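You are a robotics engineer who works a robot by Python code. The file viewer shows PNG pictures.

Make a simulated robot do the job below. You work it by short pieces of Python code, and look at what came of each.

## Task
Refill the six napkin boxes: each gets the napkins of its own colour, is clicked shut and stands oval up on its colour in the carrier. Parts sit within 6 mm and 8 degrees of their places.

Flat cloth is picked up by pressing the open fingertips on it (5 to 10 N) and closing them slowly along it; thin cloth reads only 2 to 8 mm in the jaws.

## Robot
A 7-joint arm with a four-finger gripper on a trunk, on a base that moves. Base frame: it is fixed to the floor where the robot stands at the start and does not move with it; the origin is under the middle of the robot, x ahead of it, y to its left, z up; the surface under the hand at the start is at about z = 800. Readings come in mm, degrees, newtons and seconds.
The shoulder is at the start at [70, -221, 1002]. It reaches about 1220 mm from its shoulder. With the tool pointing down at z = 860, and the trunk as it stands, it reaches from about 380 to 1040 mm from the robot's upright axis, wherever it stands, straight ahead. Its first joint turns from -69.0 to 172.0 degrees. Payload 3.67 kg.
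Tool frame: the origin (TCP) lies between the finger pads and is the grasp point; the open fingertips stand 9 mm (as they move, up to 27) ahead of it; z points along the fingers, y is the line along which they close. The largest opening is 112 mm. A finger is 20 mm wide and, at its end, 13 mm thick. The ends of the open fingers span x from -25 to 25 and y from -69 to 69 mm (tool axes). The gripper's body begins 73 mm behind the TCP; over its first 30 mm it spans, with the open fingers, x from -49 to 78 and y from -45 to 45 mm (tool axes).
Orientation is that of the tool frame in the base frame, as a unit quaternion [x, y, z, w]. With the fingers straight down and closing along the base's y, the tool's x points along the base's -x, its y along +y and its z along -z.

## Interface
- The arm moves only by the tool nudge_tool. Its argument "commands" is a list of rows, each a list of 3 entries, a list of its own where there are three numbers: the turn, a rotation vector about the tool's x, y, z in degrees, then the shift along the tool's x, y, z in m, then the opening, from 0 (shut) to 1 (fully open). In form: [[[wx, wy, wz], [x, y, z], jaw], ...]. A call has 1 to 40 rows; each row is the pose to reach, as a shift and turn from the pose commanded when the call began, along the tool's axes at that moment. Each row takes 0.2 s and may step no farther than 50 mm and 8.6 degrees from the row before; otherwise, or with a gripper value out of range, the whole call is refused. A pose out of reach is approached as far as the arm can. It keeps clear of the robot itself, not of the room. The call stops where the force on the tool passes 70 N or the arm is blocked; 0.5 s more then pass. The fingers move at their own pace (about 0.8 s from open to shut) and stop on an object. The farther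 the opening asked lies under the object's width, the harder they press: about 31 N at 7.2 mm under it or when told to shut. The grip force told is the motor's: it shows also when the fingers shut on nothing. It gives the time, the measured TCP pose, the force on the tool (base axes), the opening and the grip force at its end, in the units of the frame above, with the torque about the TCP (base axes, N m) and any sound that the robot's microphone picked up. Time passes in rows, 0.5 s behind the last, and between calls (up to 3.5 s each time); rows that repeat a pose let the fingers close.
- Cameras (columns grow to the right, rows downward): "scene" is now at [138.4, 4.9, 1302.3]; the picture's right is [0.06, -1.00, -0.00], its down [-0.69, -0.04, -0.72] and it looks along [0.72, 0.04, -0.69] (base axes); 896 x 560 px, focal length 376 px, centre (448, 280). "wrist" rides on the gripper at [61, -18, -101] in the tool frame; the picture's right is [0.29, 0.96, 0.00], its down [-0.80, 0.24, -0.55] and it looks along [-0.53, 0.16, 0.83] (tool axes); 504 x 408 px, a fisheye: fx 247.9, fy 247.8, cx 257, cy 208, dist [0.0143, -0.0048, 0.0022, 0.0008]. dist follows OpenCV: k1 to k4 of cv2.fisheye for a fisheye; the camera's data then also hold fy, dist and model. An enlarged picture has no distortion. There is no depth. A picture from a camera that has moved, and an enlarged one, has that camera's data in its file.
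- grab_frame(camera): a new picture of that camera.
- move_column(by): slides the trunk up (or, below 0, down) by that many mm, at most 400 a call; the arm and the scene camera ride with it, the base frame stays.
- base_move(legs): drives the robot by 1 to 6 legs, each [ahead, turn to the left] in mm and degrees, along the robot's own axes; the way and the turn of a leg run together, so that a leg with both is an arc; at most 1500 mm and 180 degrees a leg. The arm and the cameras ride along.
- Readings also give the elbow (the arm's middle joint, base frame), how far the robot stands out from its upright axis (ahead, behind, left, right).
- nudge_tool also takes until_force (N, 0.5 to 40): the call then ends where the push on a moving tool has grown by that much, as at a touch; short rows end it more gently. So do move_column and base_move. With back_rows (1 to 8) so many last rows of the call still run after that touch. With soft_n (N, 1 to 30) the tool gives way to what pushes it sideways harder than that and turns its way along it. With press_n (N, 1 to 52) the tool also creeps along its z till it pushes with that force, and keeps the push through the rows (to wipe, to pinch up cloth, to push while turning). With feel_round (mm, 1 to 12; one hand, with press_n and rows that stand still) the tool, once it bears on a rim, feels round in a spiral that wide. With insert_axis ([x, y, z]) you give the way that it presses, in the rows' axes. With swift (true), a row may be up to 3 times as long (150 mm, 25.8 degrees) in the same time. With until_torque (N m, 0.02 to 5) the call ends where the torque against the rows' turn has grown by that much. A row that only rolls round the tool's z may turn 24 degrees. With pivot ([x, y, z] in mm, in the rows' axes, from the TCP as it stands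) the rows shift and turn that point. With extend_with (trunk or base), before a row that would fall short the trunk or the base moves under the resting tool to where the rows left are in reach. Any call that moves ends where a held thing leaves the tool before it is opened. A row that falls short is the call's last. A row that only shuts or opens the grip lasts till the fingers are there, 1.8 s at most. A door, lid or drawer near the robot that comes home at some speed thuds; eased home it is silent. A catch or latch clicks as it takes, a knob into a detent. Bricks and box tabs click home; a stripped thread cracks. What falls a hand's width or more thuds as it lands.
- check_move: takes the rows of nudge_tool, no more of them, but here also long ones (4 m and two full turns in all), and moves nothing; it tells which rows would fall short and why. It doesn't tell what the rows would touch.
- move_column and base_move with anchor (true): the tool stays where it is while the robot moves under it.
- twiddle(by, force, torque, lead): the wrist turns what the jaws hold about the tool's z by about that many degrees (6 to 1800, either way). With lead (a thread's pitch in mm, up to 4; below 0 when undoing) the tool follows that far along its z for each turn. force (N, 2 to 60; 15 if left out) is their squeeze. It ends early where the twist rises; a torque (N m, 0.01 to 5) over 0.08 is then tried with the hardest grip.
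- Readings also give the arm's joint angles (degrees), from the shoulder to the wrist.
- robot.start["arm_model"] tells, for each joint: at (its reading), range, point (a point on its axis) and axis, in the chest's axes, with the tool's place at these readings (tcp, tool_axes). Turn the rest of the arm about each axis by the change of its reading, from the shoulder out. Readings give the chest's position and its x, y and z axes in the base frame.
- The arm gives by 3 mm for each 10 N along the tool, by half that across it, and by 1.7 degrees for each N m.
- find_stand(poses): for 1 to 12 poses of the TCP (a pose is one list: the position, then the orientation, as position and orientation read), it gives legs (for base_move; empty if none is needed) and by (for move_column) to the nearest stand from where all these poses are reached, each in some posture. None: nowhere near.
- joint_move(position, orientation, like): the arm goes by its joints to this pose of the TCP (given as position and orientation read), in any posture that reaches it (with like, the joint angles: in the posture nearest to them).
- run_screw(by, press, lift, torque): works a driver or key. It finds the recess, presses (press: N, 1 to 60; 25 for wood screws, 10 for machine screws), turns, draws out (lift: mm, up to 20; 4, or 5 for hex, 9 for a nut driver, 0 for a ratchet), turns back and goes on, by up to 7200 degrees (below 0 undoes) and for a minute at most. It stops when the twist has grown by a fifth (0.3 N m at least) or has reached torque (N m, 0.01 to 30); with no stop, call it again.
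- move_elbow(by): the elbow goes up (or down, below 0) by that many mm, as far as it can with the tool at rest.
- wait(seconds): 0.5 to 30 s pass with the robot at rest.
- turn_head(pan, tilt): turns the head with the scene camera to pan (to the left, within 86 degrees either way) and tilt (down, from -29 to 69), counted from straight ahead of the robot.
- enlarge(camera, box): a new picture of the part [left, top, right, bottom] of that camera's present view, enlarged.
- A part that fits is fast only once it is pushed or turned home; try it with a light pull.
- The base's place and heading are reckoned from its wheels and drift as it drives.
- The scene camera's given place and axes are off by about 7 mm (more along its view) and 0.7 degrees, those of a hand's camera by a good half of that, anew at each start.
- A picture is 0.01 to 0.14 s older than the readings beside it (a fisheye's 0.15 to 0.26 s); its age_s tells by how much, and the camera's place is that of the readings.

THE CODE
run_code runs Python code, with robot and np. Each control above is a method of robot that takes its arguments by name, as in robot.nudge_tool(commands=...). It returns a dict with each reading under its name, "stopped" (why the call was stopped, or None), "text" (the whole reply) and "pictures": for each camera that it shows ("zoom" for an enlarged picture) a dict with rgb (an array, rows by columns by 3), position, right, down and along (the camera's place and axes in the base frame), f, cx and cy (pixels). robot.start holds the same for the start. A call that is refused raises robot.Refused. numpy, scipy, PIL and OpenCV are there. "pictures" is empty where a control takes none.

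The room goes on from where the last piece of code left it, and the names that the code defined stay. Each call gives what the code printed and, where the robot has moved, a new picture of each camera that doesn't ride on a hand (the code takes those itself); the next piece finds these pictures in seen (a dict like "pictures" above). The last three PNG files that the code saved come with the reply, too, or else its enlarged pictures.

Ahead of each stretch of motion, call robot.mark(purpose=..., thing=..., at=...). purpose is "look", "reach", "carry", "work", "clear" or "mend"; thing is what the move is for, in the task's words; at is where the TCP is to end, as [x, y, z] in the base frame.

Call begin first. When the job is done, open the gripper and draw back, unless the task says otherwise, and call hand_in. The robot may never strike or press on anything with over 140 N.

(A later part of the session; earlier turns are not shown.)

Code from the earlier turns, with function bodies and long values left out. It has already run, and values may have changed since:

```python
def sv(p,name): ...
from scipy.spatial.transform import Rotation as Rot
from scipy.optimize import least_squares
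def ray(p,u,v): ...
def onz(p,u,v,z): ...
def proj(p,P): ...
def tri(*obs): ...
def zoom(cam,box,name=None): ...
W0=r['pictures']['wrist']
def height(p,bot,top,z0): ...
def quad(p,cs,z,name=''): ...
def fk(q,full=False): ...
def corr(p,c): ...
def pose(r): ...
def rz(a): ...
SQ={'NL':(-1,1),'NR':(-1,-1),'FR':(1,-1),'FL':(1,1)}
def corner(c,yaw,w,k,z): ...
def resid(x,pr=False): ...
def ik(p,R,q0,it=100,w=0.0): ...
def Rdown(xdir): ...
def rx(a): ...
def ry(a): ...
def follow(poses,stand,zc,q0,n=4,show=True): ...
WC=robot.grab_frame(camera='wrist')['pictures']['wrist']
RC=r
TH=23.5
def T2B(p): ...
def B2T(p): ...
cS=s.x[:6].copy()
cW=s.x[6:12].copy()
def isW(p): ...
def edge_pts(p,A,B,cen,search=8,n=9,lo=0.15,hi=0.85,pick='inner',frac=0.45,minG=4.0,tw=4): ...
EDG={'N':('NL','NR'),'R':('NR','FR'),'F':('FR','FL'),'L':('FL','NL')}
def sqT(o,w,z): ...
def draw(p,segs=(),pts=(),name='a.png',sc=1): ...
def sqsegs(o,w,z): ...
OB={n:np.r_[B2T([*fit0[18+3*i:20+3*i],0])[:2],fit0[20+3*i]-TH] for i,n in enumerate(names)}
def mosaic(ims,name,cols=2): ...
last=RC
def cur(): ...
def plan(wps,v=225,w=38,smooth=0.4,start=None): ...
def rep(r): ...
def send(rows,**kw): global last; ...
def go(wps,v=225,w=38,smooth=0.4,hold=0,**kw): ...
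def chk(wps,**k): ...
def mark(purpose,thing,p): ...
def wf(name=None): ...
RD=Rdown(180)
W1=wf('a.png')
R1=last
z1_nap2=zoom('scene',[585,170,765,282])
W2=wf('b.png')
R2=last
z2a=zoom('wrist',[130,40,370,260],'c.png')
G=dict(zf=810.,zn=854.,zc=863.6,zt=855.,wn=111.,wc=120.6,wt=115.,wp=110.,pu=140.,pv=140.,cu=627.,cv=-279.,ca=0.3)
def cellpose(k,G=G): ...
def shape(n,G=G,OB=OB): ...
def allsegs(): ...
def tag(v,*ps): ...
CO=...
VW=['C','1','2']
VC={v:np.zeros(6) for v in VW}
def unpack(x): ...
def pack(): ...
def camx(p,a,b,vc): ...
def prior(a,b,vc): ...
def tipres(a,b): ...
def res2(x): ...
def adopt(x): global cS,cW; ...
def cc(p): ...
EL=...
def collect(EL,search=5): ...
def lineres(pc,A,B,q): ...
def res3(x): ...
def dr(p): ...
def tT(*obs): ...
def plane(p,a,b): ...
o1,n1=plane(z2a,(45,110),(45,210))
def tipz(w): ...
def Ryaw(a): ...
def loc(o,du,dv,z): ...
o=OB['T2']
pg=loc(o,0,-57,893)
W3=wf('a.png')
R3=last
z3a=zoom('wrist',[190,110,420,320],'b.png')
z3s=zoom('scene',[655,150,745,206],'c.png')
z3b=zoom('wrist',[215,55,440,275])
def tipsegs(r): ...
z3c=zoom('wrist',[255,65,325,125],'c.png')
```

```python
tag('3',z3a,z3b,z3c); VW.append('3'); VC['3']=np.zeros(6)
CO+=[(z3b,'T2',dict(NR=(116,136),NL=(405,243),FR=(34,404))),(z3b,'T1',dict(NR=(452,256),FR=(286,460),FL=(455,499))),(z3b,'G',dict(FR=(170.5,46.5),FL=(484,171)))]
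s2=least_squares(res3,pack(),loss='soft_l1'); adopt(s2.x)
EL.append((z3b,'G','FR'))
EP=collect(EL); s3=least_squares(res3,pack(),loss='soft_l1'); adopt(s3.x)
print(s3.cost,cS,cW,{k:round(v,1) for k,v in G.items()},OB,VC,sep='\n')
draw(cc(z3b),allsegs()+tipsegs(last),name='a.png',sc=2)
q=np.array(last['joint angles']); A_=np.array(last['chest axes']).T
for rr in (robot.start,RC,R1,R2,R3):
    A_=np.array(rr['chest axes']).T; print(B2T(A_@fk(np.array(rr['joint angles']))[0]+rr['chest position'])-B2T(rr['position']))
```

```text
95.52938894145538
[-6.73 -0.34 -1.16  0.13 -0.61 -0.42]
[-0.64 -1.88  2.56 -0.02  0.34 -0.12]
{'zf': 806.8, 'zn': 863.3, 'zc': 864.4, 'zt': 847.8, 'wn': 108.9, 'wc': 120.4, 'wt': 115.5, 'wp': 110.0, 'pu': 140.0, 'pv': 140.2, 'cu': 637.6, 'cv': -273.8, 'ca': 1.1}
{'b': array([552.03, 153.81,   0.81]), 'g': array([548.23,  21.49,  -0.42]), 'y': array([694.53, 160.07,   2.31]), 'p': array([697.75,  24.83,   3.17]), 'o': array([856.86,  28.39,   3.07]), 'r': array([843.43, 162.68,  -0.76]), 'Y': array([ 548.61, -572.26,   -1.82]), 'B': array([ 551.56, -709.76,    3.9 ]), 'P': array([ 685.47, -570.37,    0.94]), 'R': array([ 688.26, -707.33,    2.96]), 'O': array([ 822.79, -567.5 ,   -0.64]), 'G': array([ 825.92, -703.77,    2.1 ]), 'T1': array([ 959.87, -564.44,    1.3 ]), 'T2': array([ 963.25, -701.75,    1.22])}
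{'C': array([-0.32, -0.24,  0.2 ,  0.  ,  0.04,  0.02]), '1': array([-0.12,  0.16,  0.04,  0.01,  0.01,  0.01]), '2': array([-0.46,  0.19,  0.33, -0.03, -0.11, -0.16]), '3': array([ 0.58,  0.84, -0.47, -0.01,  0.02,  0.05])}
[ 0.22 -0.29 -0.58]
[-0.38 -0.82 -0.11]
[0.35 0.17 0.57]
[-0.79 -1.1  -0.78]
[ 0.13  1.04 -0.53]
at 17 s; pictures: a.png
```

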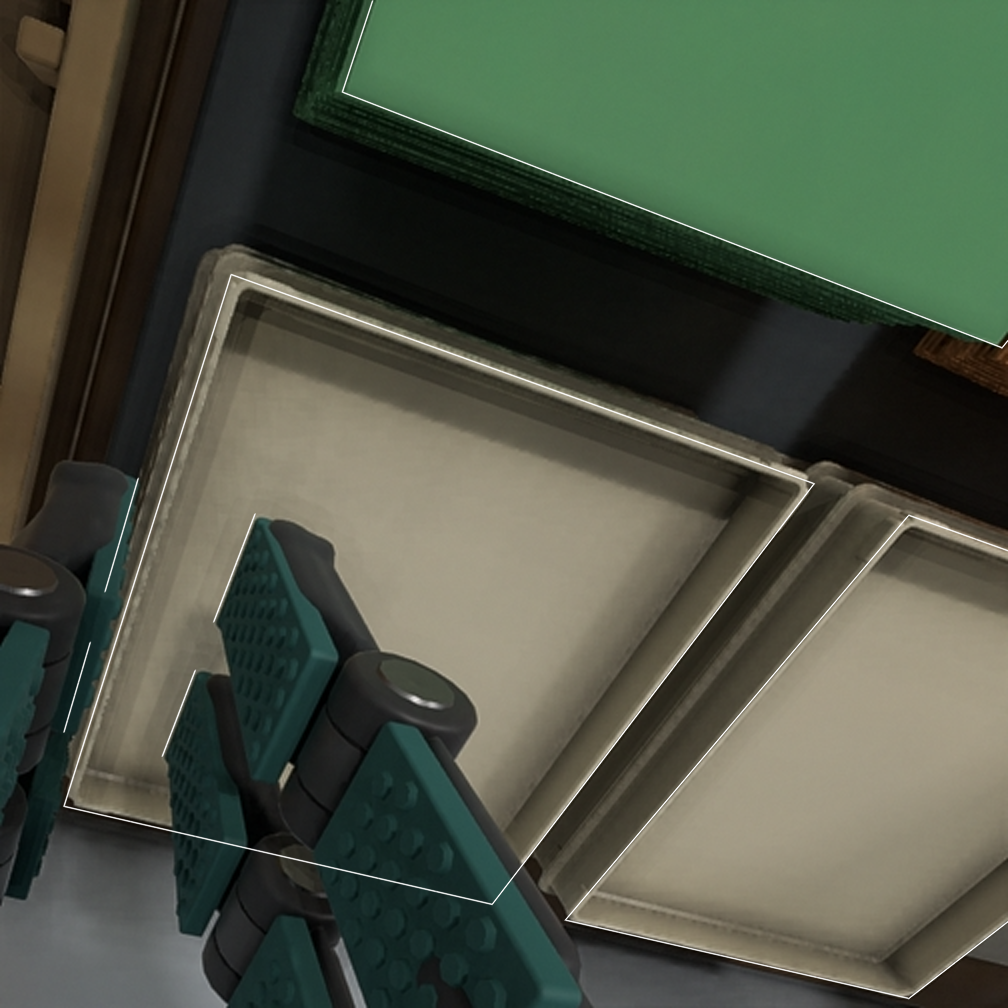

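```python
def est(r):
    p,R=pose(r); A_=np.array(r['chest axes']).T
    p2=A_@fk(np.array(r['joint angles']))[0]+r['chest position']
    return B2T(0.6*p+0.4*p2),rz(-TH)@R
def cur(): return est(last)
P_,R_=pose(last); print(R_.T@(z3b['position']-P_), pose(R2)[1].T@(z2a['position']-pose(R2)[0]))
o=OB['T2']; pg=loc(o,0,-57,G['zt']-9+26.8)
go([(pg,Ryaw(o[2]),20)],v=60,smooth=0.2,until_force=8)
```

```text
[ 60.46 -18.65 -99.86] [  62.38  -18.46 -100.69]
t 19.0 T [ 966.29 -759.5   864.8 ] x [-1.   -0.02 -0.  ] z [ 0.  0. -1.] F [-0.63  0.06  1.6 ] Tq [ 0.05 -0.01 -0.03] w 19.5 gf 0.1 stop None q [  99.   45.   83.   56.   96.   93. -170.]
   >> joints allow a turn about the tool's z of: [340.0, 0.0]
at 19 s; pictures: scene
```

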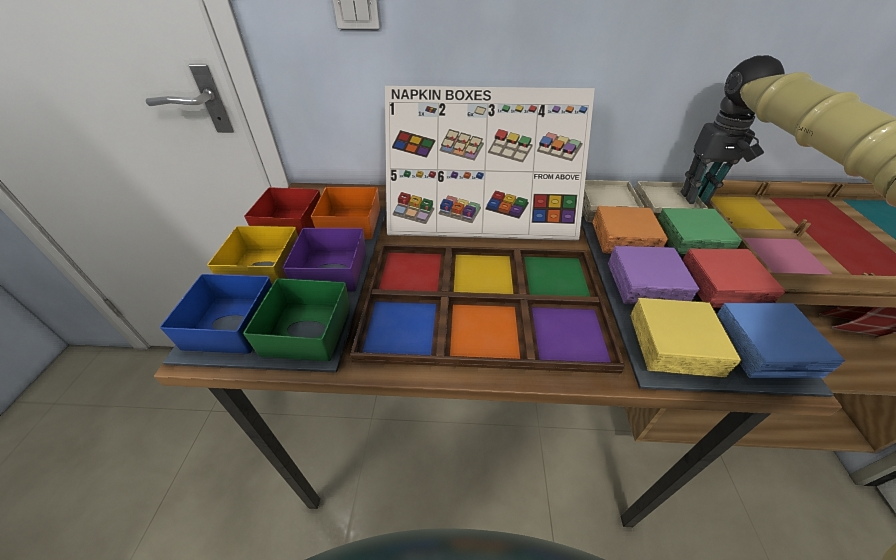

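```python
def grip(w,**kw): return send([[[0,0,0],[0,0,0],w/112]],**kw)
grip(0)
Rg1=last
mark('carry','base to the red cell of the carrier',loc(cellpose('r'),0,-57,842))
p,R=cur()
go([(p+[0,0,20],None,None,80),(p+[-25,15,55],None,None,150)])
W4=wf('a.png'); z4=zoom('wrist',[215,55,440,275]); z4s=zoom('scene',[620,140,740,215],'b.png')
for rr,pp in ((robot.start,W0),(RC,WC),(R1,W1),(R2,W2),(R3,W3),(last,W4)):
    P_,R_=pose(rr); A_=np.array(rr['chest axes']).T; p2=A_@fk(np.array(rr['joint angles']))[0]+rr['chest position']
    print(R_.T@(pp['position']-P_),R_.T@(pp['position']-p2),(R_.T@np.stack([pp['right'],pp['down'],pp['along']],1)).ravel().round(4).tolist())
```

```text
t 19.5 T [ 966.05 -759.07  864.3 ] x [-1.   -0.02 -0.  ] z [ 0.  0. -1.] F [ 0.12 -0.49 -0.7 ] Tq [-0.03  0.    0.  ] w 1.7 gf 26.3 stop None q [  99.   45.   83.   56.   96.   93. -170.]
   >> mean force: [0.0, -0.05, 1.04]
   >> joints allow a turn about the tool's z of: [340.0, 0.0]
t 21.0 T [ 942.07 -744.5   917.9 ] x [-1.   -0.02 -0.  ] z [ 0.  0. -1.] F [-0.26 -0.1  -0.4 ] Tq [-0.02  0.02  0.  ] w 1.7 gf 26.6 stop None q [ 103.   47.   83.   62.   97.   96. -166.]
   >> joints allow a turn about the tool's z of: [340.0, 0.0]
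[  59.74  -18.18 -101.5 ] [  60.05  -18.   -102.08] [0.2855, -0.7977, -0.5312, 0.9584, 0.2369, 0.1594, -0.0014, -0.5547, 0.8321]
[  61.71  -18.82 -101.94] [  61.33  -18.   -102.05] [0.2894, -0.7962, -0.5314, 0.9572, 0.24, 0.1617, -0.0013, -0.5554, 0.8317]
[  61.01  -18.36 -102.5 ] [  61.36  -18.53 -101.93] [0.2897, -0.7974, -0.5293, 0.957, 0.2405, 0.1613, -0.0014, -0.5534, 0.8329]
[  62.38  -18.46 -100.69] [  61.59  -17.36 -101.46] [0.2889, -0.7961, -0.5317, 0.9573, 0.24, 0.1608, -0.0004, -0.5556, 0.8315]
[ 60.46 -18.65 -99.86] [  60.61  -19.69 -100.39] [0.2882, -0.7983, -0.5288, 0.9577, 0.2393, 0.1605, -0.0017, -0.5526, 0.8334]
[  61.03  -17.89 -102.83] [  59.34  -17.9  -101.16] [0.2882, -0.7994, -0.5272, 0.9577, 0.241, 0.1581, 0.0007, -0.5505, 0.8348]
at 21 s; pictures: scene, a.png, b.png
```

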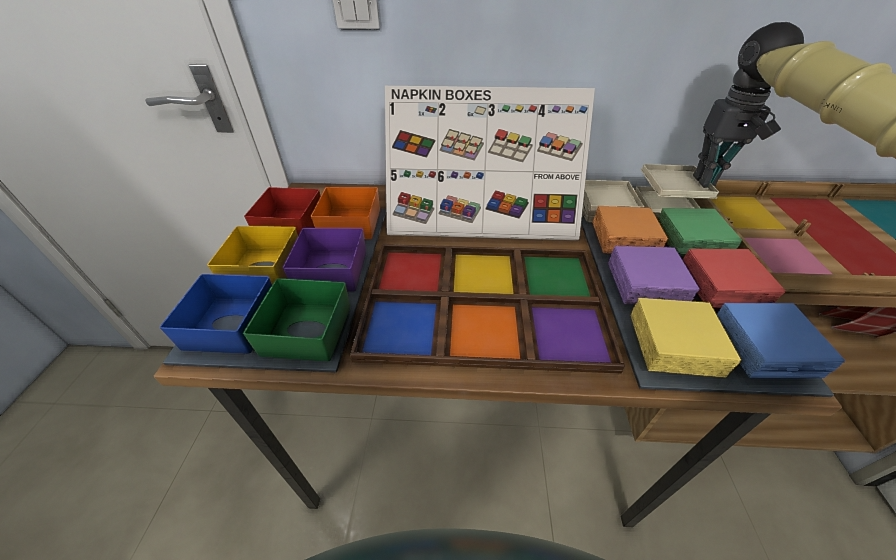

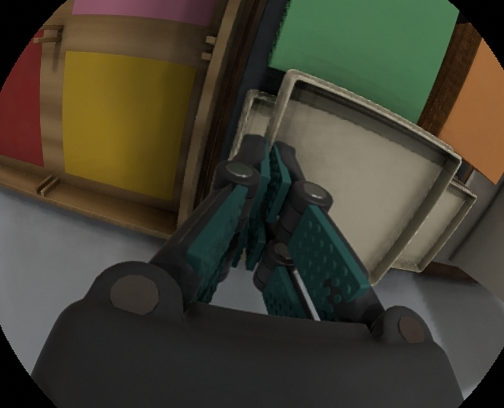

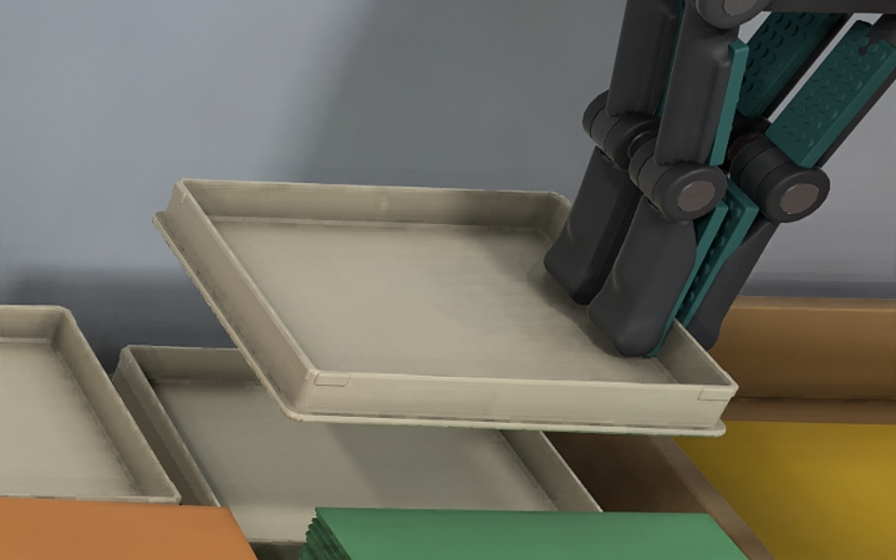

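```python
z4=zoom('wrist',[250,55,475,300]); im=draw(z4,name='a.png',sc=2)
def fit6(obs,w,x0):
    """obs: (pic,{corner:uv}); returns centre (table frame) and rotation"""
    def f(x):
        R=Rot.from_rotvec(np.radians(x[3:])).as_matrix(); res=[]
        for p,d in obs:
            P=[T2B(x[:3]+R@np.array([SQ[k][0]*w/2,SQ[k][1]*w/2,0])) for k in d]
            res+=list((proj(cc(p),P)-np.array(list(d.values()))).ravel())
        return np.array(res)
    s=least_squares(f,x0); return s.x,np.abs(s.fun).max()
print(fit6([(z4s,dict(NL=(309,372),NR=(740,387),FR=(563,193),FL=(175,179)))],115.5,[941,-688,900,0,0,1]))
```

```text
(array([ 939.45, -688.11,  902.95,    0.56,    0.38,    0.63]), np.float64(0.41577273949917526))
at 21 s; pictures: a.png
```

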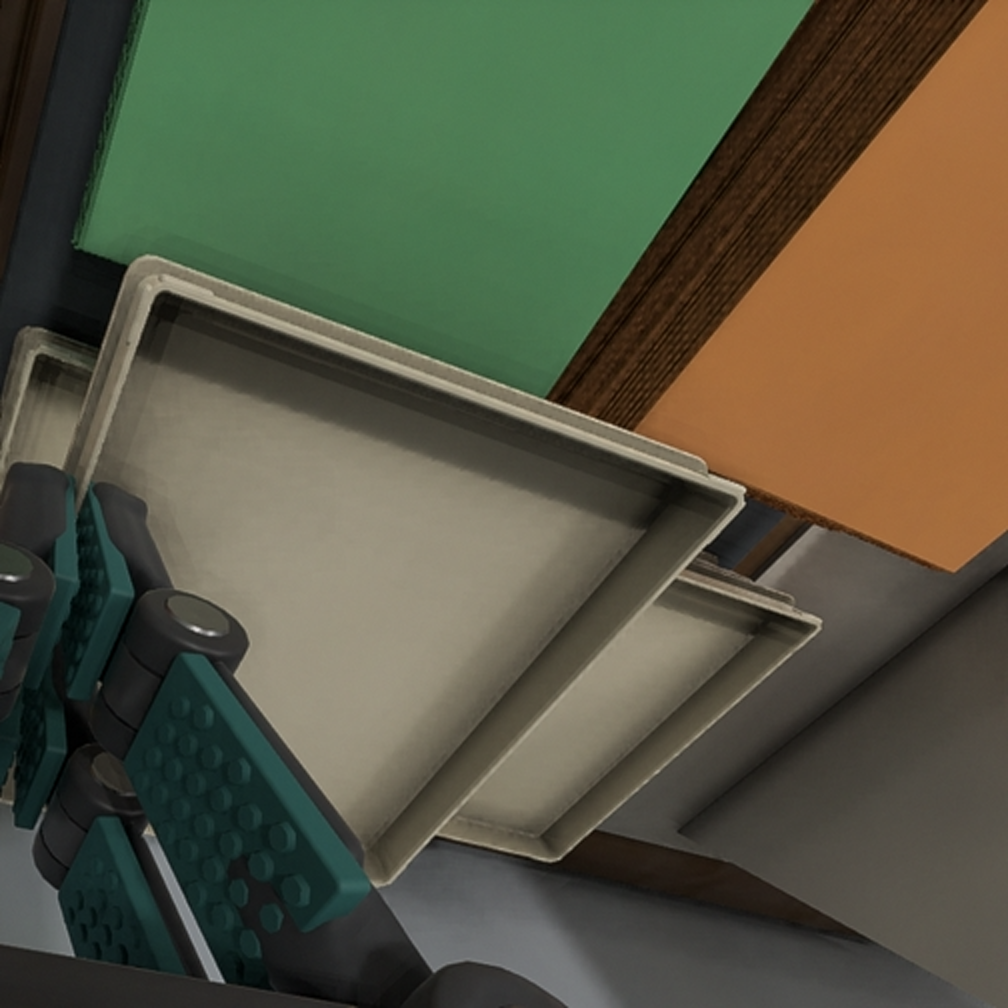

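```python
x,e=fit6([(z4s,dict(NL=(309,372),NR=(740,387),FR=(563,193),FL=(175,179))),(z4,dict(NR=(76,135),NL=(375.5,245),FL=(192,444)))],115.5,[941,-688,900,0,0,1]); print(x,e)
p,R=cur(); off=R.T@(x[:3]-p); print('centre of rim in tool',off)
c=cellpose('r'); print(c)
tgt=loc(c,0,-57,860)
wps=[((800,-640,935),Ryaw(c[2]),None),((720,-450,925),None,None),(tgt+[0,-30,35],None,None),(tgt,None,None,100)]
chk(wps); go(wps)
W5=wf('a.png'); z5=zoom('wrist',[215,40,475,300],'b.png'); z5s=zoom('scene',[365,215,475,305],'c.png')
```

```text
[ 937.37 -687.23  903.84    0.73    0.12    1.02] 3.11134435506429
centre of rim in tool [ 2.74 57.31 14.92]
[ 704.83 -132.27    1.15]
18 rows; every row is in reach
t 25.3 T [ 707.47 -189.85  857.6 ] x [-1.   -0.02 -0.  ] z [ 0. -0. -1.] F [-1.72 -0.45 -0.8 ] Tq [-0.01  0.    0.  ] w 1.7 gf 26.5 stop None q [ 102.   24.   85.  103.  100.   87. -102.]
   >> joints allow a turn about the tool's z of: [310.0, -70.0]
at 25 s; pictures: scene, a.png, b.png, c.png
```

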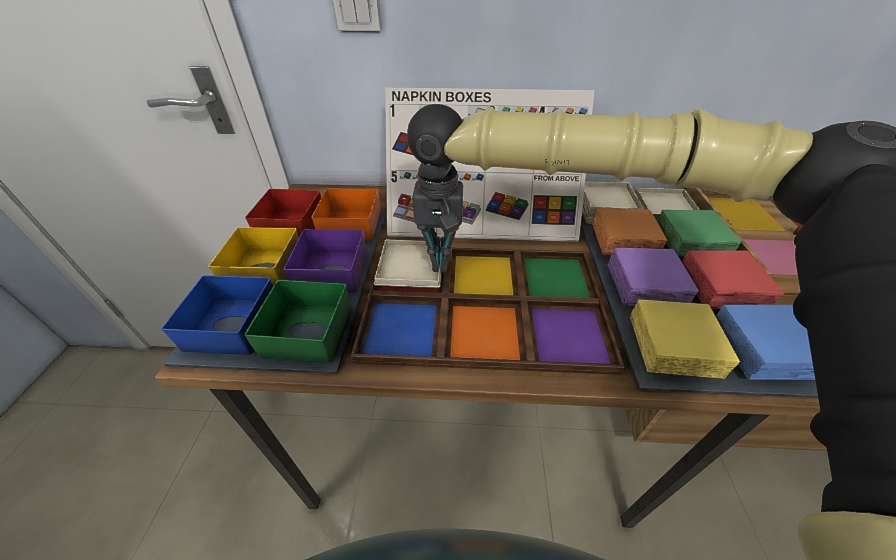

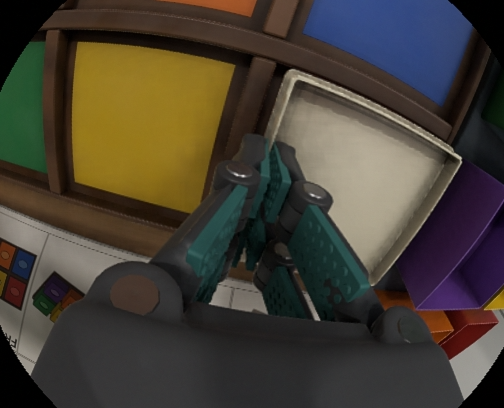

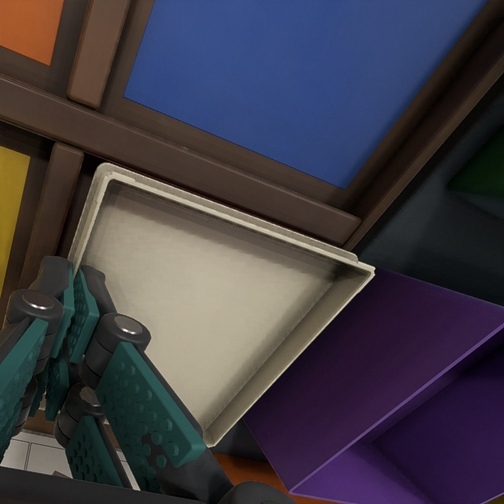

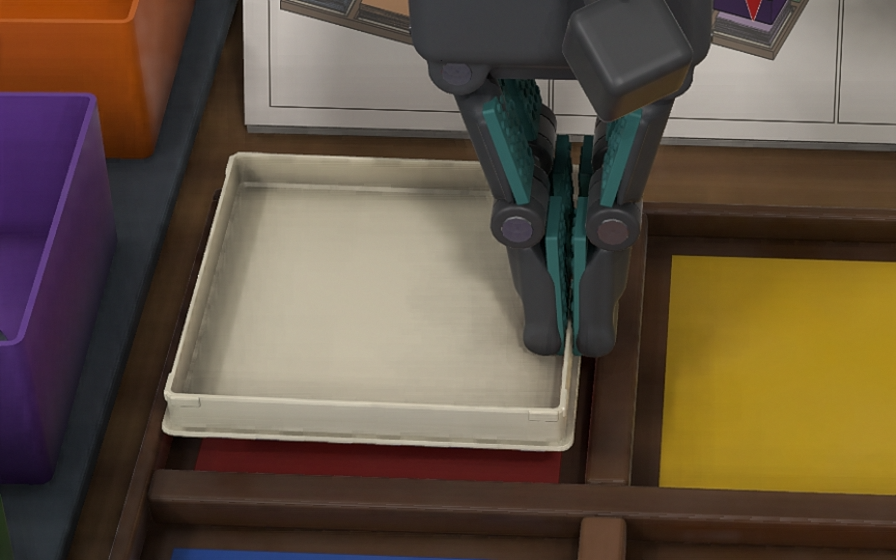

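```python
def fitsq(pics,o,w,z,es='NRFL',search=6,freez=False,**kw):
    """fit x,y,yaw (and z) of a level square to image edges"""
    o=np.array(o,float); 
    for it in range(2):
        c=sqT(o,w,z); cen=T2B([o[0],o[1],z]); obs=[]
        for p in pics:
            pc=cc(p)
            for e in es:
                q=edge_pts(pc,c[EDG[e][0]],c[EDG[e][1]],cen,search=search if it==0 else 4,minG=2.5,**kw)
                if len(q)>=3: obs.append((p,pc,e,np.array(q)))
        o0=o.copy(); z0=z
        def f(x):
            c=sqT(x[:3],w,x[3] if freez else z0)
            return np.r_[np.concatenate([lineres(pc,c[EDG[e][0]],c[EDG[e][1]],q) for p,pc,e,q in obs]),(x[:3]-o0)/10,(x[3]-z0)/10]
        s=least_squares(f,np.r_[o,z],loss='soft_l1',f_scale=0.7); o=s.x[:3]; z=s.x[3] if freez else z
    return o,z,round(float(np.median(np.abs(s.fun))),2),obs
z5b=zoom('wrist',[60,25,250,225])
print(fitsq([z5b],cellpose('y'),110,G['zf'],'NRFL',freez=True)[:3],cellpose('y'))
print(fitsq([z5s],cellpose('y'),110,G['zf'],'FL')[:3])
x,e=fit6([(z5s,dict(NL=(163,393),NR=(573,409),FL=(231,153))),(z5,dict(NR=(105,172),NL=(376,268),FL=(213,446)))],115.5,[705,-132,843,0,0,1]); print(x,e)
p,R=cur(); print(p,R.T@(x[:3]-p))
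draw(cc(z5s),allsegs()+sqsegs([x[0],x[1],x[5]],115.5,x[2])+sqsegs([x[0],x[1],x[5]],120,x[2]-12.5)+tipsegs(last),name='a.png');
```

```text
(array([ 707.86, -274.4 ,    1.09]), np.float64(805.8423740106631), 0.06) [ 707.64 -272.44    1.15]
(array([ 707.58, -272.41,    1.14]), 806.7803831427295, 0.03)
[ 703.13 -133.17  843.26    0.58    0.42    1.85] 5.408719369429036
[ 707.54 -189.6   857.94] [ 3.27 56.55 14.51]
at 25 s; pictures: a.png
```

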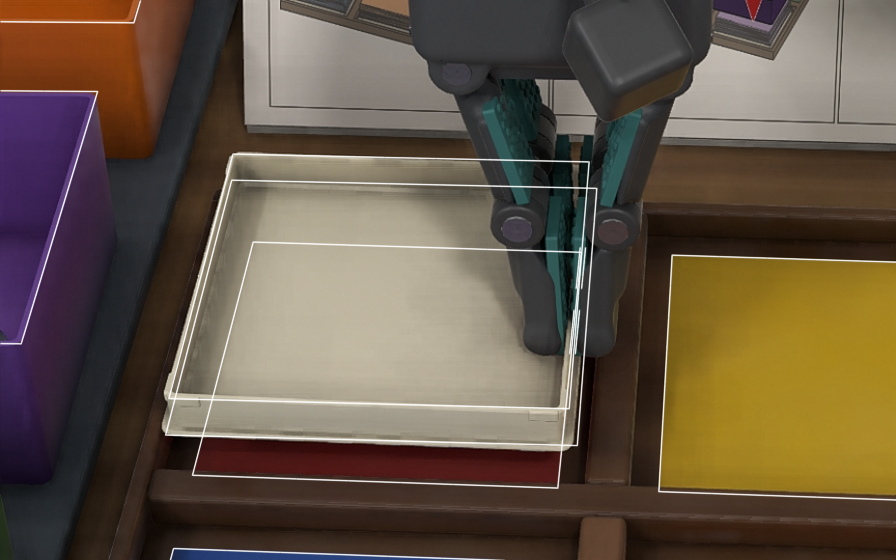

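```python
DV=np.array([0.2,-1.7,0])   # carrier as the wrist camera sees it from close
def tray_place(k,off,tilt,ztip=819.2):
    c=cellpose(k); R=rz(c[2])@rx(-tilt)@RD
    b=np.array(off)+[0,0,14]
    p=np.array([c[0],c[1],0])+DV-R@b; p[2]=ztip+25.2
    return p,R,(p+R@(b+[0,60,0]))[2],(p+R@(b+[0,-60,0]))[2]
pp,Rp,zl,zr_=tray_place('r',[3,57.2,14.7],4); print(pp,zl,zr_)
go([(pp,Rp,None)],v=25,smooth=0.2,until_force=4)
```

```text
[ 709.14 -188.95  844.4 ] 807.5944530347316 815.9652298840267
t 26.5 T [ 706.86 -188.5   844.1 ] x [-1.   -0.02  0.01] z [-0.   -0.07 -1.  ] F [-0.41 -0.69 -0.4 ] Tq [-0.02  0.02 -0.01] w 1.7 gf 26.4 stop None q [ 102.   22.   83.  102.  100.   89. -102.]
   >> joints allow a turn about the tool's z of: [310.0, -70.0]
at 27 s; pictures: scene
```

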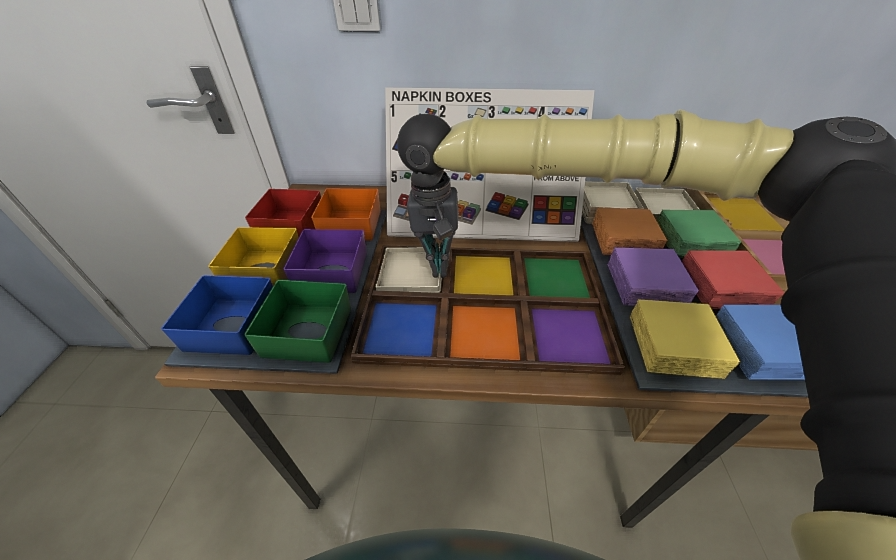

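```python
z6=zoom('wrist',[235,45,475,300],'a.png'); z6s=zoom('scene',[365,230,475,305],'b.png'); print(cur()[0])
```

```text
[ 707.11 -188.59  844.09]
at 27 s; pictures: a.png, b.png
```

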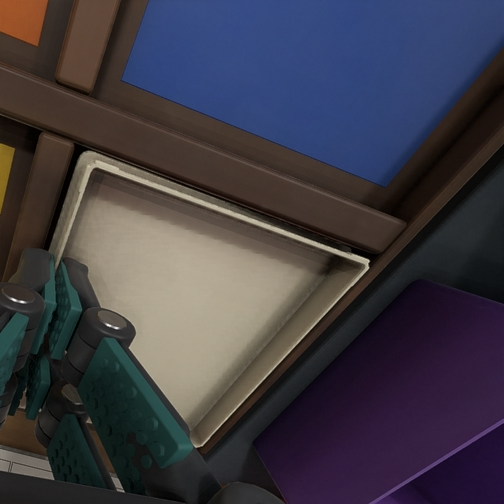

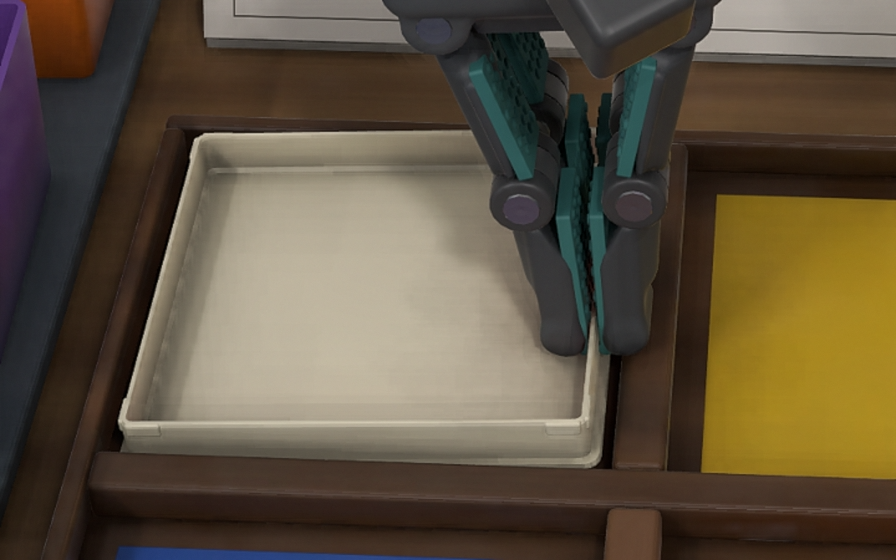

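```python
mark('clear','base in the red cell',cur()[0]+[0,0,30])
grip(12)
def to_tray(o,zr,via):
    pg=loc(o,0,-57,zr+26.8+12); p,R=cur()
    mark('reach','next base on the stack',pg-[0,0,19])
    go([(p+[0,0,22],None,None,110)]+[(v_,Ryaw(o[2]),20) for v_ in via]+[(pg+[-22,6,40],Ryaw(o[2]),20),(pg,None,None,120)])
to_tray(OB['T2'],833.8,[(720,-300,910),(830,-640,925)])
z7=zoom('wrist',[215,55,440,275]); z7s=zoom('scene',[365,230,475,305],'b.png')
draw(cc(z7),sqsegs(OB['T2'],115.5,833.8)+sqsegs(OB['T1'],115.5,847.8)+sqsegs(OB['G'],G['wn'],G['zn'])+tipsegs(last),name='a.png',sc=2);
```

```text
t 27.4 T [ 706.94 -188.31  845.8 ] x [-1.   -0.02  0.  ] z [-0.   -0.07 -1.  ] F [-0.16  0.39  2.3 ] Tq [ 0.02 -0.05  0.  ] w 11.8 gf 0.0 stop None q [ 102.   22.   83.  102.  100.   89. -102.]
   >> mean force: [-0.49, 0.94, 1.77]
   >> joints allow a turn about the tool's z of: [310.0, -70.0]
t 31.8 T [ 960.4  -758.25  871.  ] x [-1.   -0.02 -0.  ] z [ 0.  0. -1.] F [ 0.63  0.71 -0.4 ] Tq [-0.03 -0.02  0.  ] w 19.7 gf 0.0 stop None q [ 100.   45.   82.   57.   96.   93. -169.]
   >> joints allow a turn about the tool's z of: [340.0, 0.0]
at 32 s; pictures: scene, b.png, a.png
```

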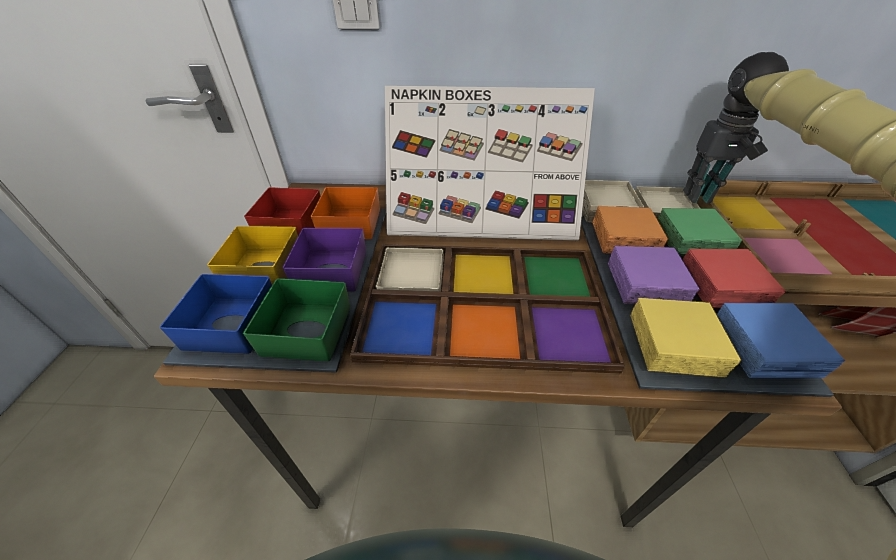

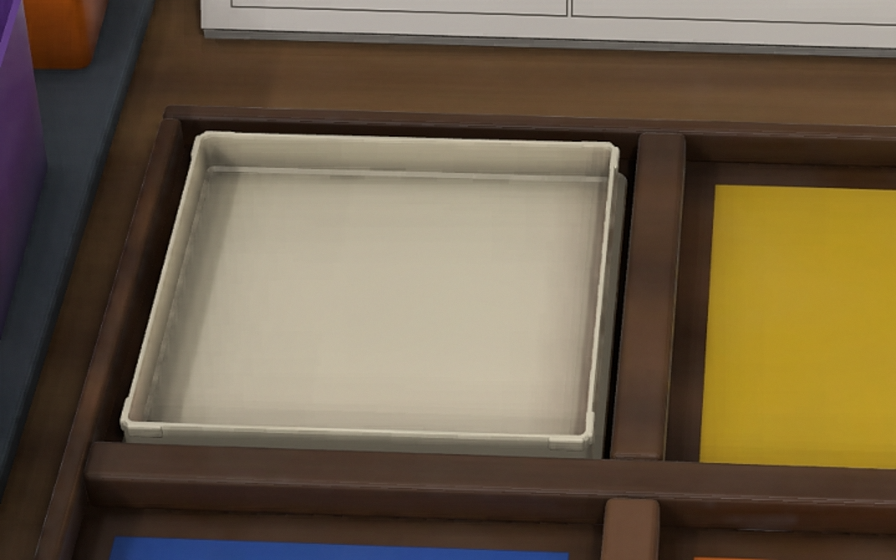

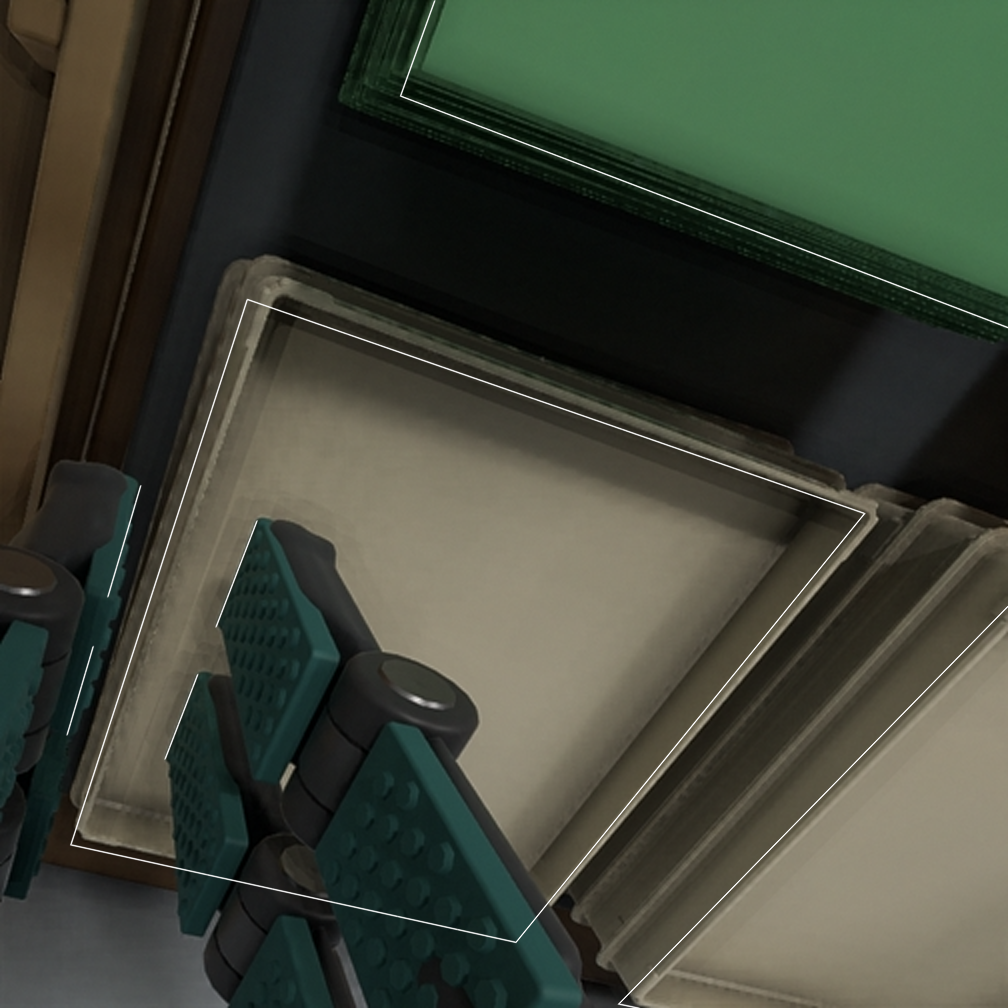

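```python
rr=robot.enlarge(camera='wrist',box=[215,55,440,275]); print(rr['text'],rr.keys()); z8=rr['pictures']['zoom']
print(z8['position'],z7['position'],z8['age_s'],z7['age_s'],np.abs(z8['rgb'].astype(float)-z7['rgb']).mean())
P_,R_=pose(last); print(R_.T@(z8['position']-P_),cur()[0])
print(fitsq([z7],OB['G'],G['wn'],G['zn'],'FR',search=16)[:3],fitsq([z8],OB['G'],G['wn'],G['zn'],'FR',search=16)[:3],OB['G'])
draw(cc(z8),sqsegs(OB['T2'],115.5,833.8)+sqsegs(OB['T1'],115.5,847.8)+sqsegs(OB['G'],G['wn'],G['zn'])+tipsegs(last),name='a.png',sc=2);
z8s=zoom('scene',[655,150,745,216]); draw(cc(z8s),allsegs()+tipsegs(last),name='b.png');
```

```text
1.60 times; it has an f, cx and cy of its own dict_keys(['stopped', 'text', '1.60 times; it has an f, cx and cy of its own', 'pictures'])
[1134.5 -354.9  972.9] [1134.5 -354.9  972.9] 0.207 0.207 4.060321659528009
[  61.6   -18.38 -102.08] [ 960.57 -758.67  871.21]
(array([ 823.34, -703.86,    2.16]), 863.291329545317, 0.01) (array([ 823.34, -703.86,    2.16]), 863.291329545317, 0.01) [ 825.92 -703.77    2.1 ]
at 32 s; pictures: a.png, b.png
```

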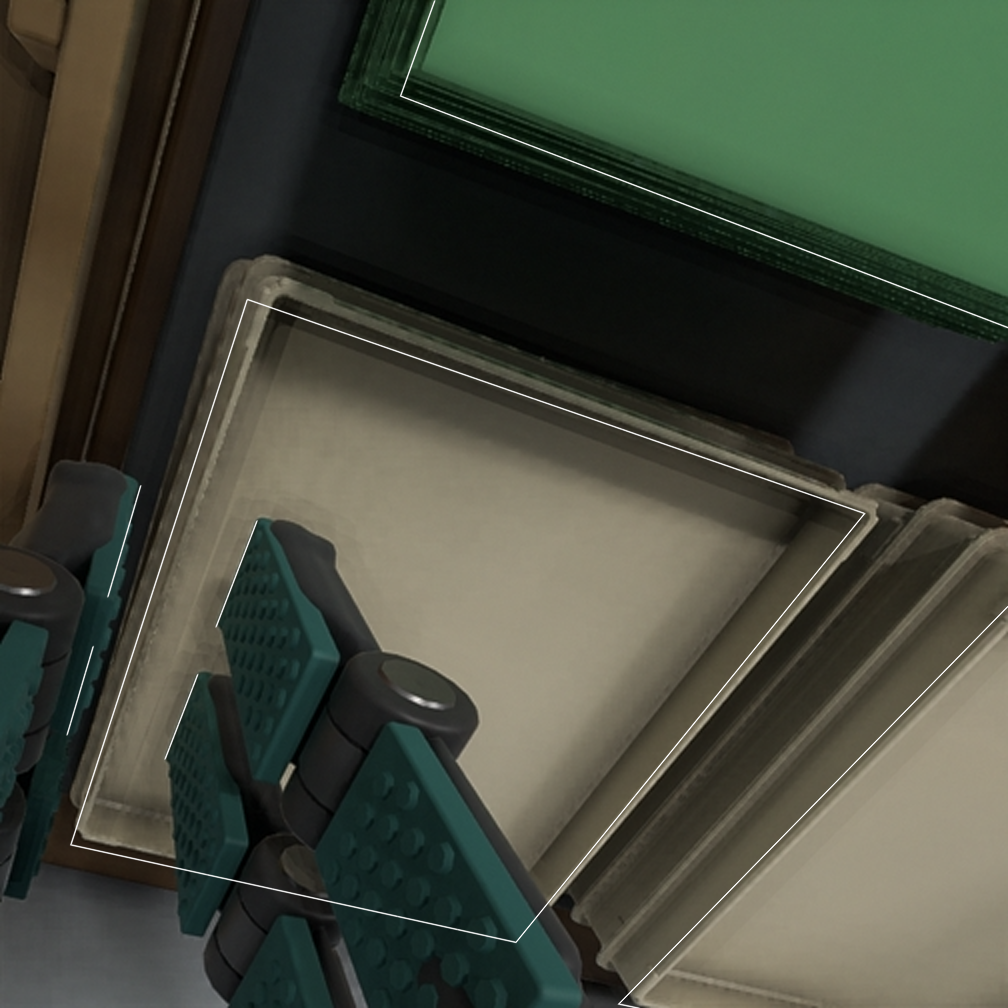

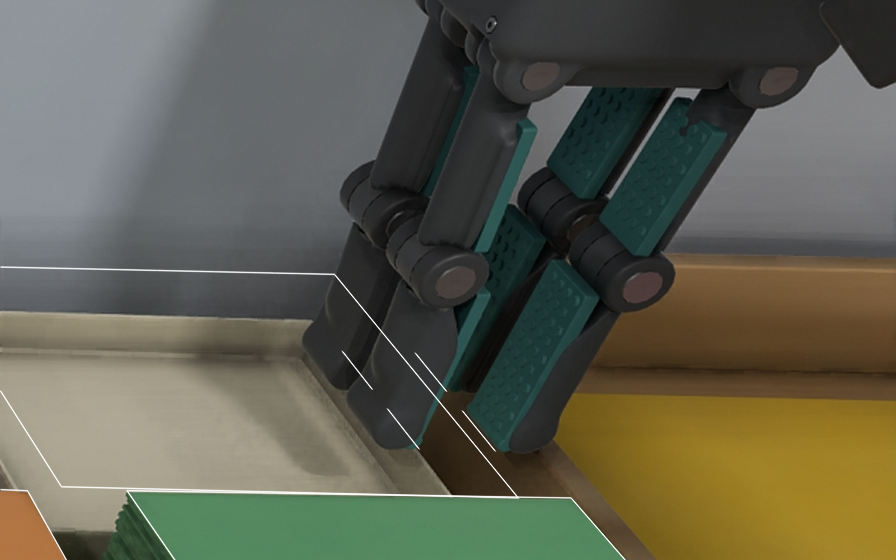

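```python
CT=np.array([60.9,-18.3,-101.5]); CR=np.array([[0.2883,0.9575,-0.0009],[-0.7975,0.2398,-0.5537],[-0.530,0.1603,0.8327]]).T
U_,_,Vt=np.linalg.svd(CR); CR=U_@Vt
def wz(box=None,name=None):
    """wrist picture whose place is tied to my present estimate of the tool pose"""
    p=zoom('wrist',box,name) if box is not None else wf(name)
    P,R=cur(); Rb=rz(TH)@R; p['raw']=(p['position'],p['right'],p['down'],p['along'])
    p['position']=T2B(P)+Rb@CT; p['right'],p['down'],p['along']=(Rb@CR).T; p['tool']=(P,R); return p
def fitc(p,d,w,z,o0,freez=True):
    def f(x):
        c=sqT(x[:3],w,x[3] if freez else z); return np.r_[(proj(cc(p),[c[k] for k in d])-np.array(list(d.values()))).ravel(),(x[3]-z)/1.5]
    s=least_squares(f,np.r_[o0,z]); return s.x,np.abs(s.fun).max().round(1)
z8=wz([215,55,440,275])
x,e=fitc(z8,dict(NR=(133,139),NL=(440,255.5),FR=(38,419)),115.8,833.8,OB['T2']); print(x,e,cur()[0])
def pick_tray(x,depth=7.5):
    pg=loc(x,0,-57,x[3]-depth+26.8)
    go([(pg,Ryaw(x[2]),20)],v=40,smooth=0.2,until_force=8); grip(0)
def carry_tray(k,via,off=(0,57.2,18.8)):
    pp,Rp,_,_=tray_place(k,off,2.0,819.2+19); p,R=cur()
    mark('carry','base to its cell in the carrier',pp-[0,0,19])
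    go([(p+[0,0,18],None,None,80),(np.r_[p[0]-8,p[1]+4,900],None,None,150),(np.r_[p[0]-50,p[1]+25,928],None,None)]+[(v_,Ryaw(1.15),None) for v_ in via]+[(pp+[0,-25,35],Rp,None),(pp,None,None,100)])
pick_tray(x)
carry_tray('y',[(800,-630,930),(725,-470,920)])
z9=wz([235,45,475,300]); z9s=zoom('scene',[430,225,550,305])
def showheld(k,zw,zs):
    c=cellpose(k); c[:2]+=DV[:2]
    mosaic([draw(cc(zw),sqsegs(c,127,818.3),name=None,sc=1.5),draw(cc(zs),sqsegs(cellpose(k),127,818.3),name=None)],'a.png')
showheld('y',z9,z9s)
```

```text
[ 962.   -700.67    0.36  833.91] 1.2 [ 960.57 -758.67  871.21]
t 33.9 T [ 962.51 -758.18  855.  ] x [-1.   -0.01  0.  ] z [ 0.  0. -1.] F [ 0.25 -0.43  0.2 ] Tq [0.01 0.01 0.01] w 19.7 gf 0.1 stop None q [  99.   45.   82.   57.   96.   92. -169.]
   >> joints allow a turn about the tool's z of: [340.0, 0.0]
t 34.8 T [ 963.16 -758.68  853.9 ] x [-1.   -0.01  0.  ] z [ 0.  0. -1.] F [-0.34 -0.29  0.4 ] Tq [-0.03  0.06  0.02] w 1.7 gf 26.3 stop None q [  99.   45.   82.   57.   96.   92. -169.]
   >> mean force: [-0.01, 0.14, -0.19]
   >> joints allow a turn about the tool's z of: [340.0, 0.0]
t 39.0 T [ 707.77 -329.12  863.4 ] x [-1.   -0.02  0.  ] z [-0.   -0.04 -1.  ] F [ 0.12 -0.49  0.2 ] Tq [ 0.    0.   -0.04] w 1.7 gf 26.6 stop None q [ 103.   38.   84.  110.  100.   90. -110.]
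   >> joints allow a turn about the tool's z of: [320.0, -60.0]
at 39 s; pictures: scene, a.png
```

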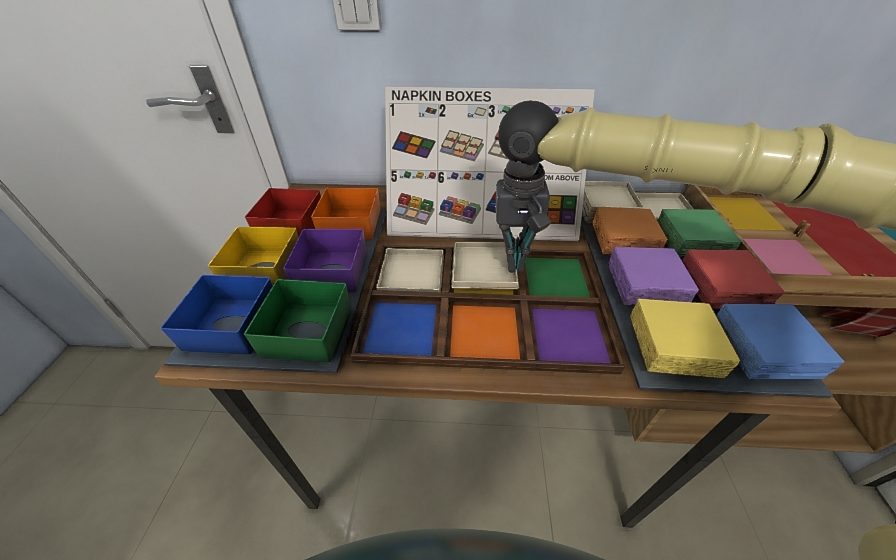

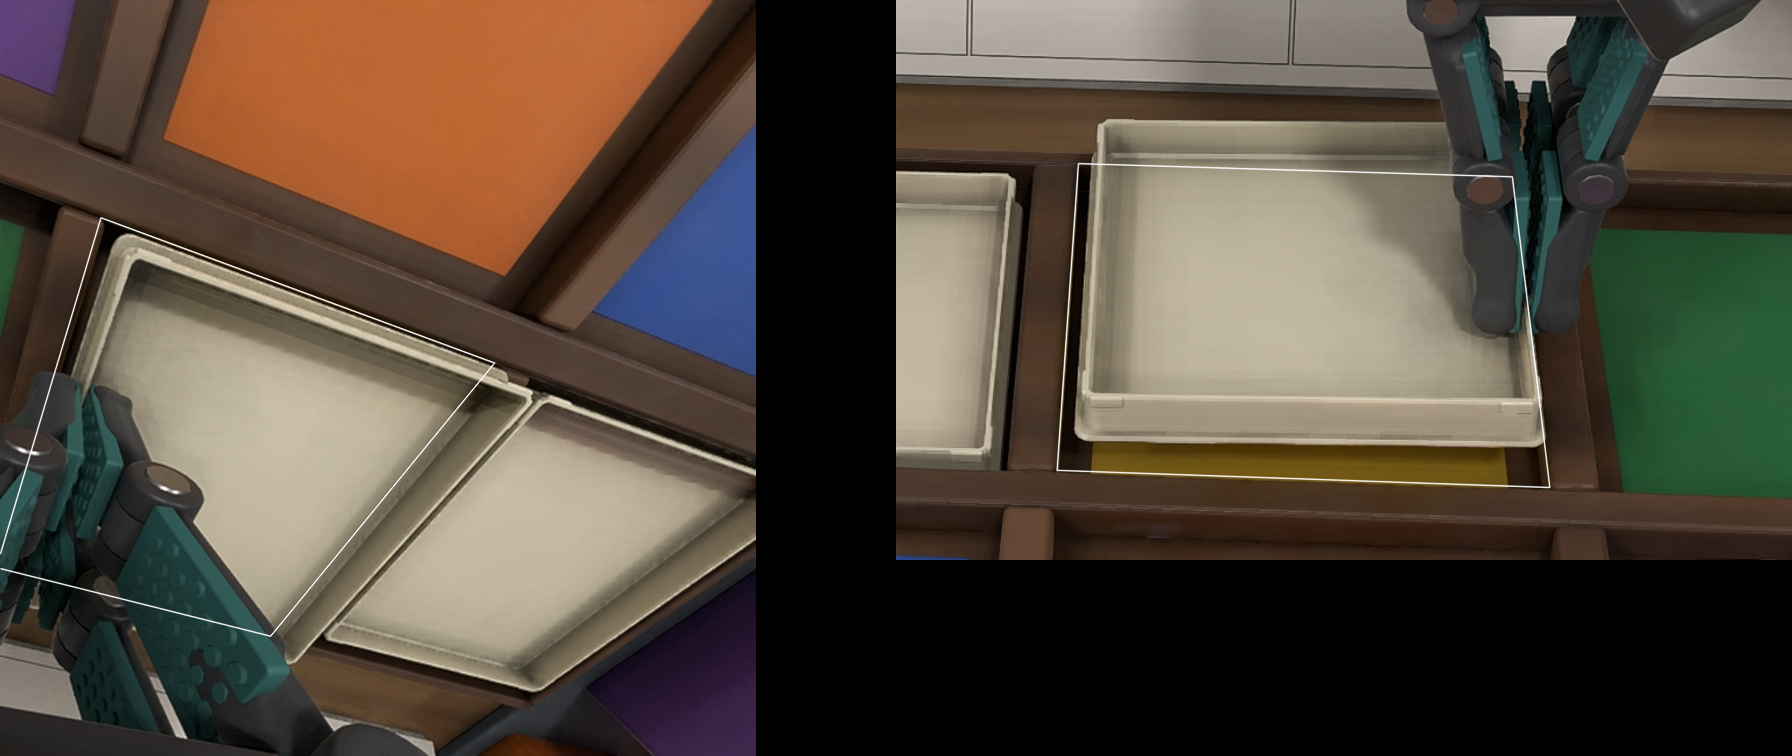

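```python
def held_tray(zw,d,zs=None,ds=None):
    p,R=cur(); obs=[(zw,d)]+([(zs,ds)] if zs is not None else [])
    x,e=fit6(obs,115.8,np.r_[p+R@[0,57,18],0,0,1]); off=R.T@(x[:3]-p); print(x,round(e,1),'off',off); return off,x
off,x=held_tray(z9,dict(NR=(84.7,163.3),NL=(355.3,261.3),FL=(194,444)),z9s,dict(NL=(186,396),NR=(646,404),FL=(204,119)))
print(fitsq([z9],cellpose('o'),110,G['zf'],'RFL')[:3],cellpose('o'))
```

```text
[ 705.99 -273.29  842.45   -1.54    0.07    1.11] 1.6 off [ 0.93 56.43 19.19]
(array([ 567.74, -274.68,    1.16]), 806.7803831427295, 0.01) [ 567.63 -275.24    1.15]
at 39 s; pictures: none, as the robot has not moved
```

```python
DV=np.array([0.2,0,0])
def drop_tray(k,off,tilt=2.4):
    pp,Rp,zl,zr_=tray_place(k,off,tilt,819.5); print('left,right bottom',zl,zr_)
    go([(pp,Rp,None)],v=25,smooth=0.2,until_force=4)
    if last['stopped']: raise RuntimeError('touch')
    mark('clear','base in its cell',cur()[0]+[0,0,30]); grip(12)
drop_tray('y',[0.9,56.8,19.0])
to_tray(np.array([962.5,-702,1.2]),819.8,[(730,-430,910),(830,-640,925)])
z10=wz([215,55,440,275])
draw(cc(z10),sqsegs([962.5,-702,1.2],115.8,819.8)+sqsegs(OB['G'],G['wn'],G['zn'])+tipsegs(last),name='a.png',sc=2);
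z10s=zoom('scene',[365,230,535,305],'b.png')
```

```text
left,right bottom 806.8378702511673 811.8629486986712
t 40.4 T [ 711.14 -328.62  844.9 ] x [-1.   -0.02  0.  ] z [-0.   -0.04 -1.  ] F [0.51 0.43 1.1 ] Tq [-0.05 -0.03  0.02] w 1.7 gf 26.1 stop None q [ 102.   37.   83.  110.   98.   89. -110.]
   >> joints allow a turn about the tool's z of: [280.0, -60.0]
t 41.2 T [ 710.86 -328.28  845.3 ] x [-1.   -0.02 -0.  ] z [ 0.   -0.04 -1.  ] F [0.78 0.53 4.  ] Tq [-0.06 -0.01 -0.02] w 12.2 gf 0.0 stop None q [ 102.   37.   83.  110.   98.   89. -110.]
   >> mean force: [-0.64, -0.15, 2.05]
   >> joints allow a turn about the tool's z of: [280.0, -60.0]
t 45.0 T [ 962.84 -760.18  857.5 ] x [-1.   -0.02  0.  ] z [-0.  0. -1.] F [ 0.31 -0.03 -0.4 ] Tq [-0.02 -0.   -0.01] w 19.4 gf 0.1 stop None q [  99.   45.   82.   57.   96.   92. -170.]
   >> joints allow a turn about the tool's z of: [340.0, 0.0]
at 45 s; pictures: scene, a.png, b.png
```

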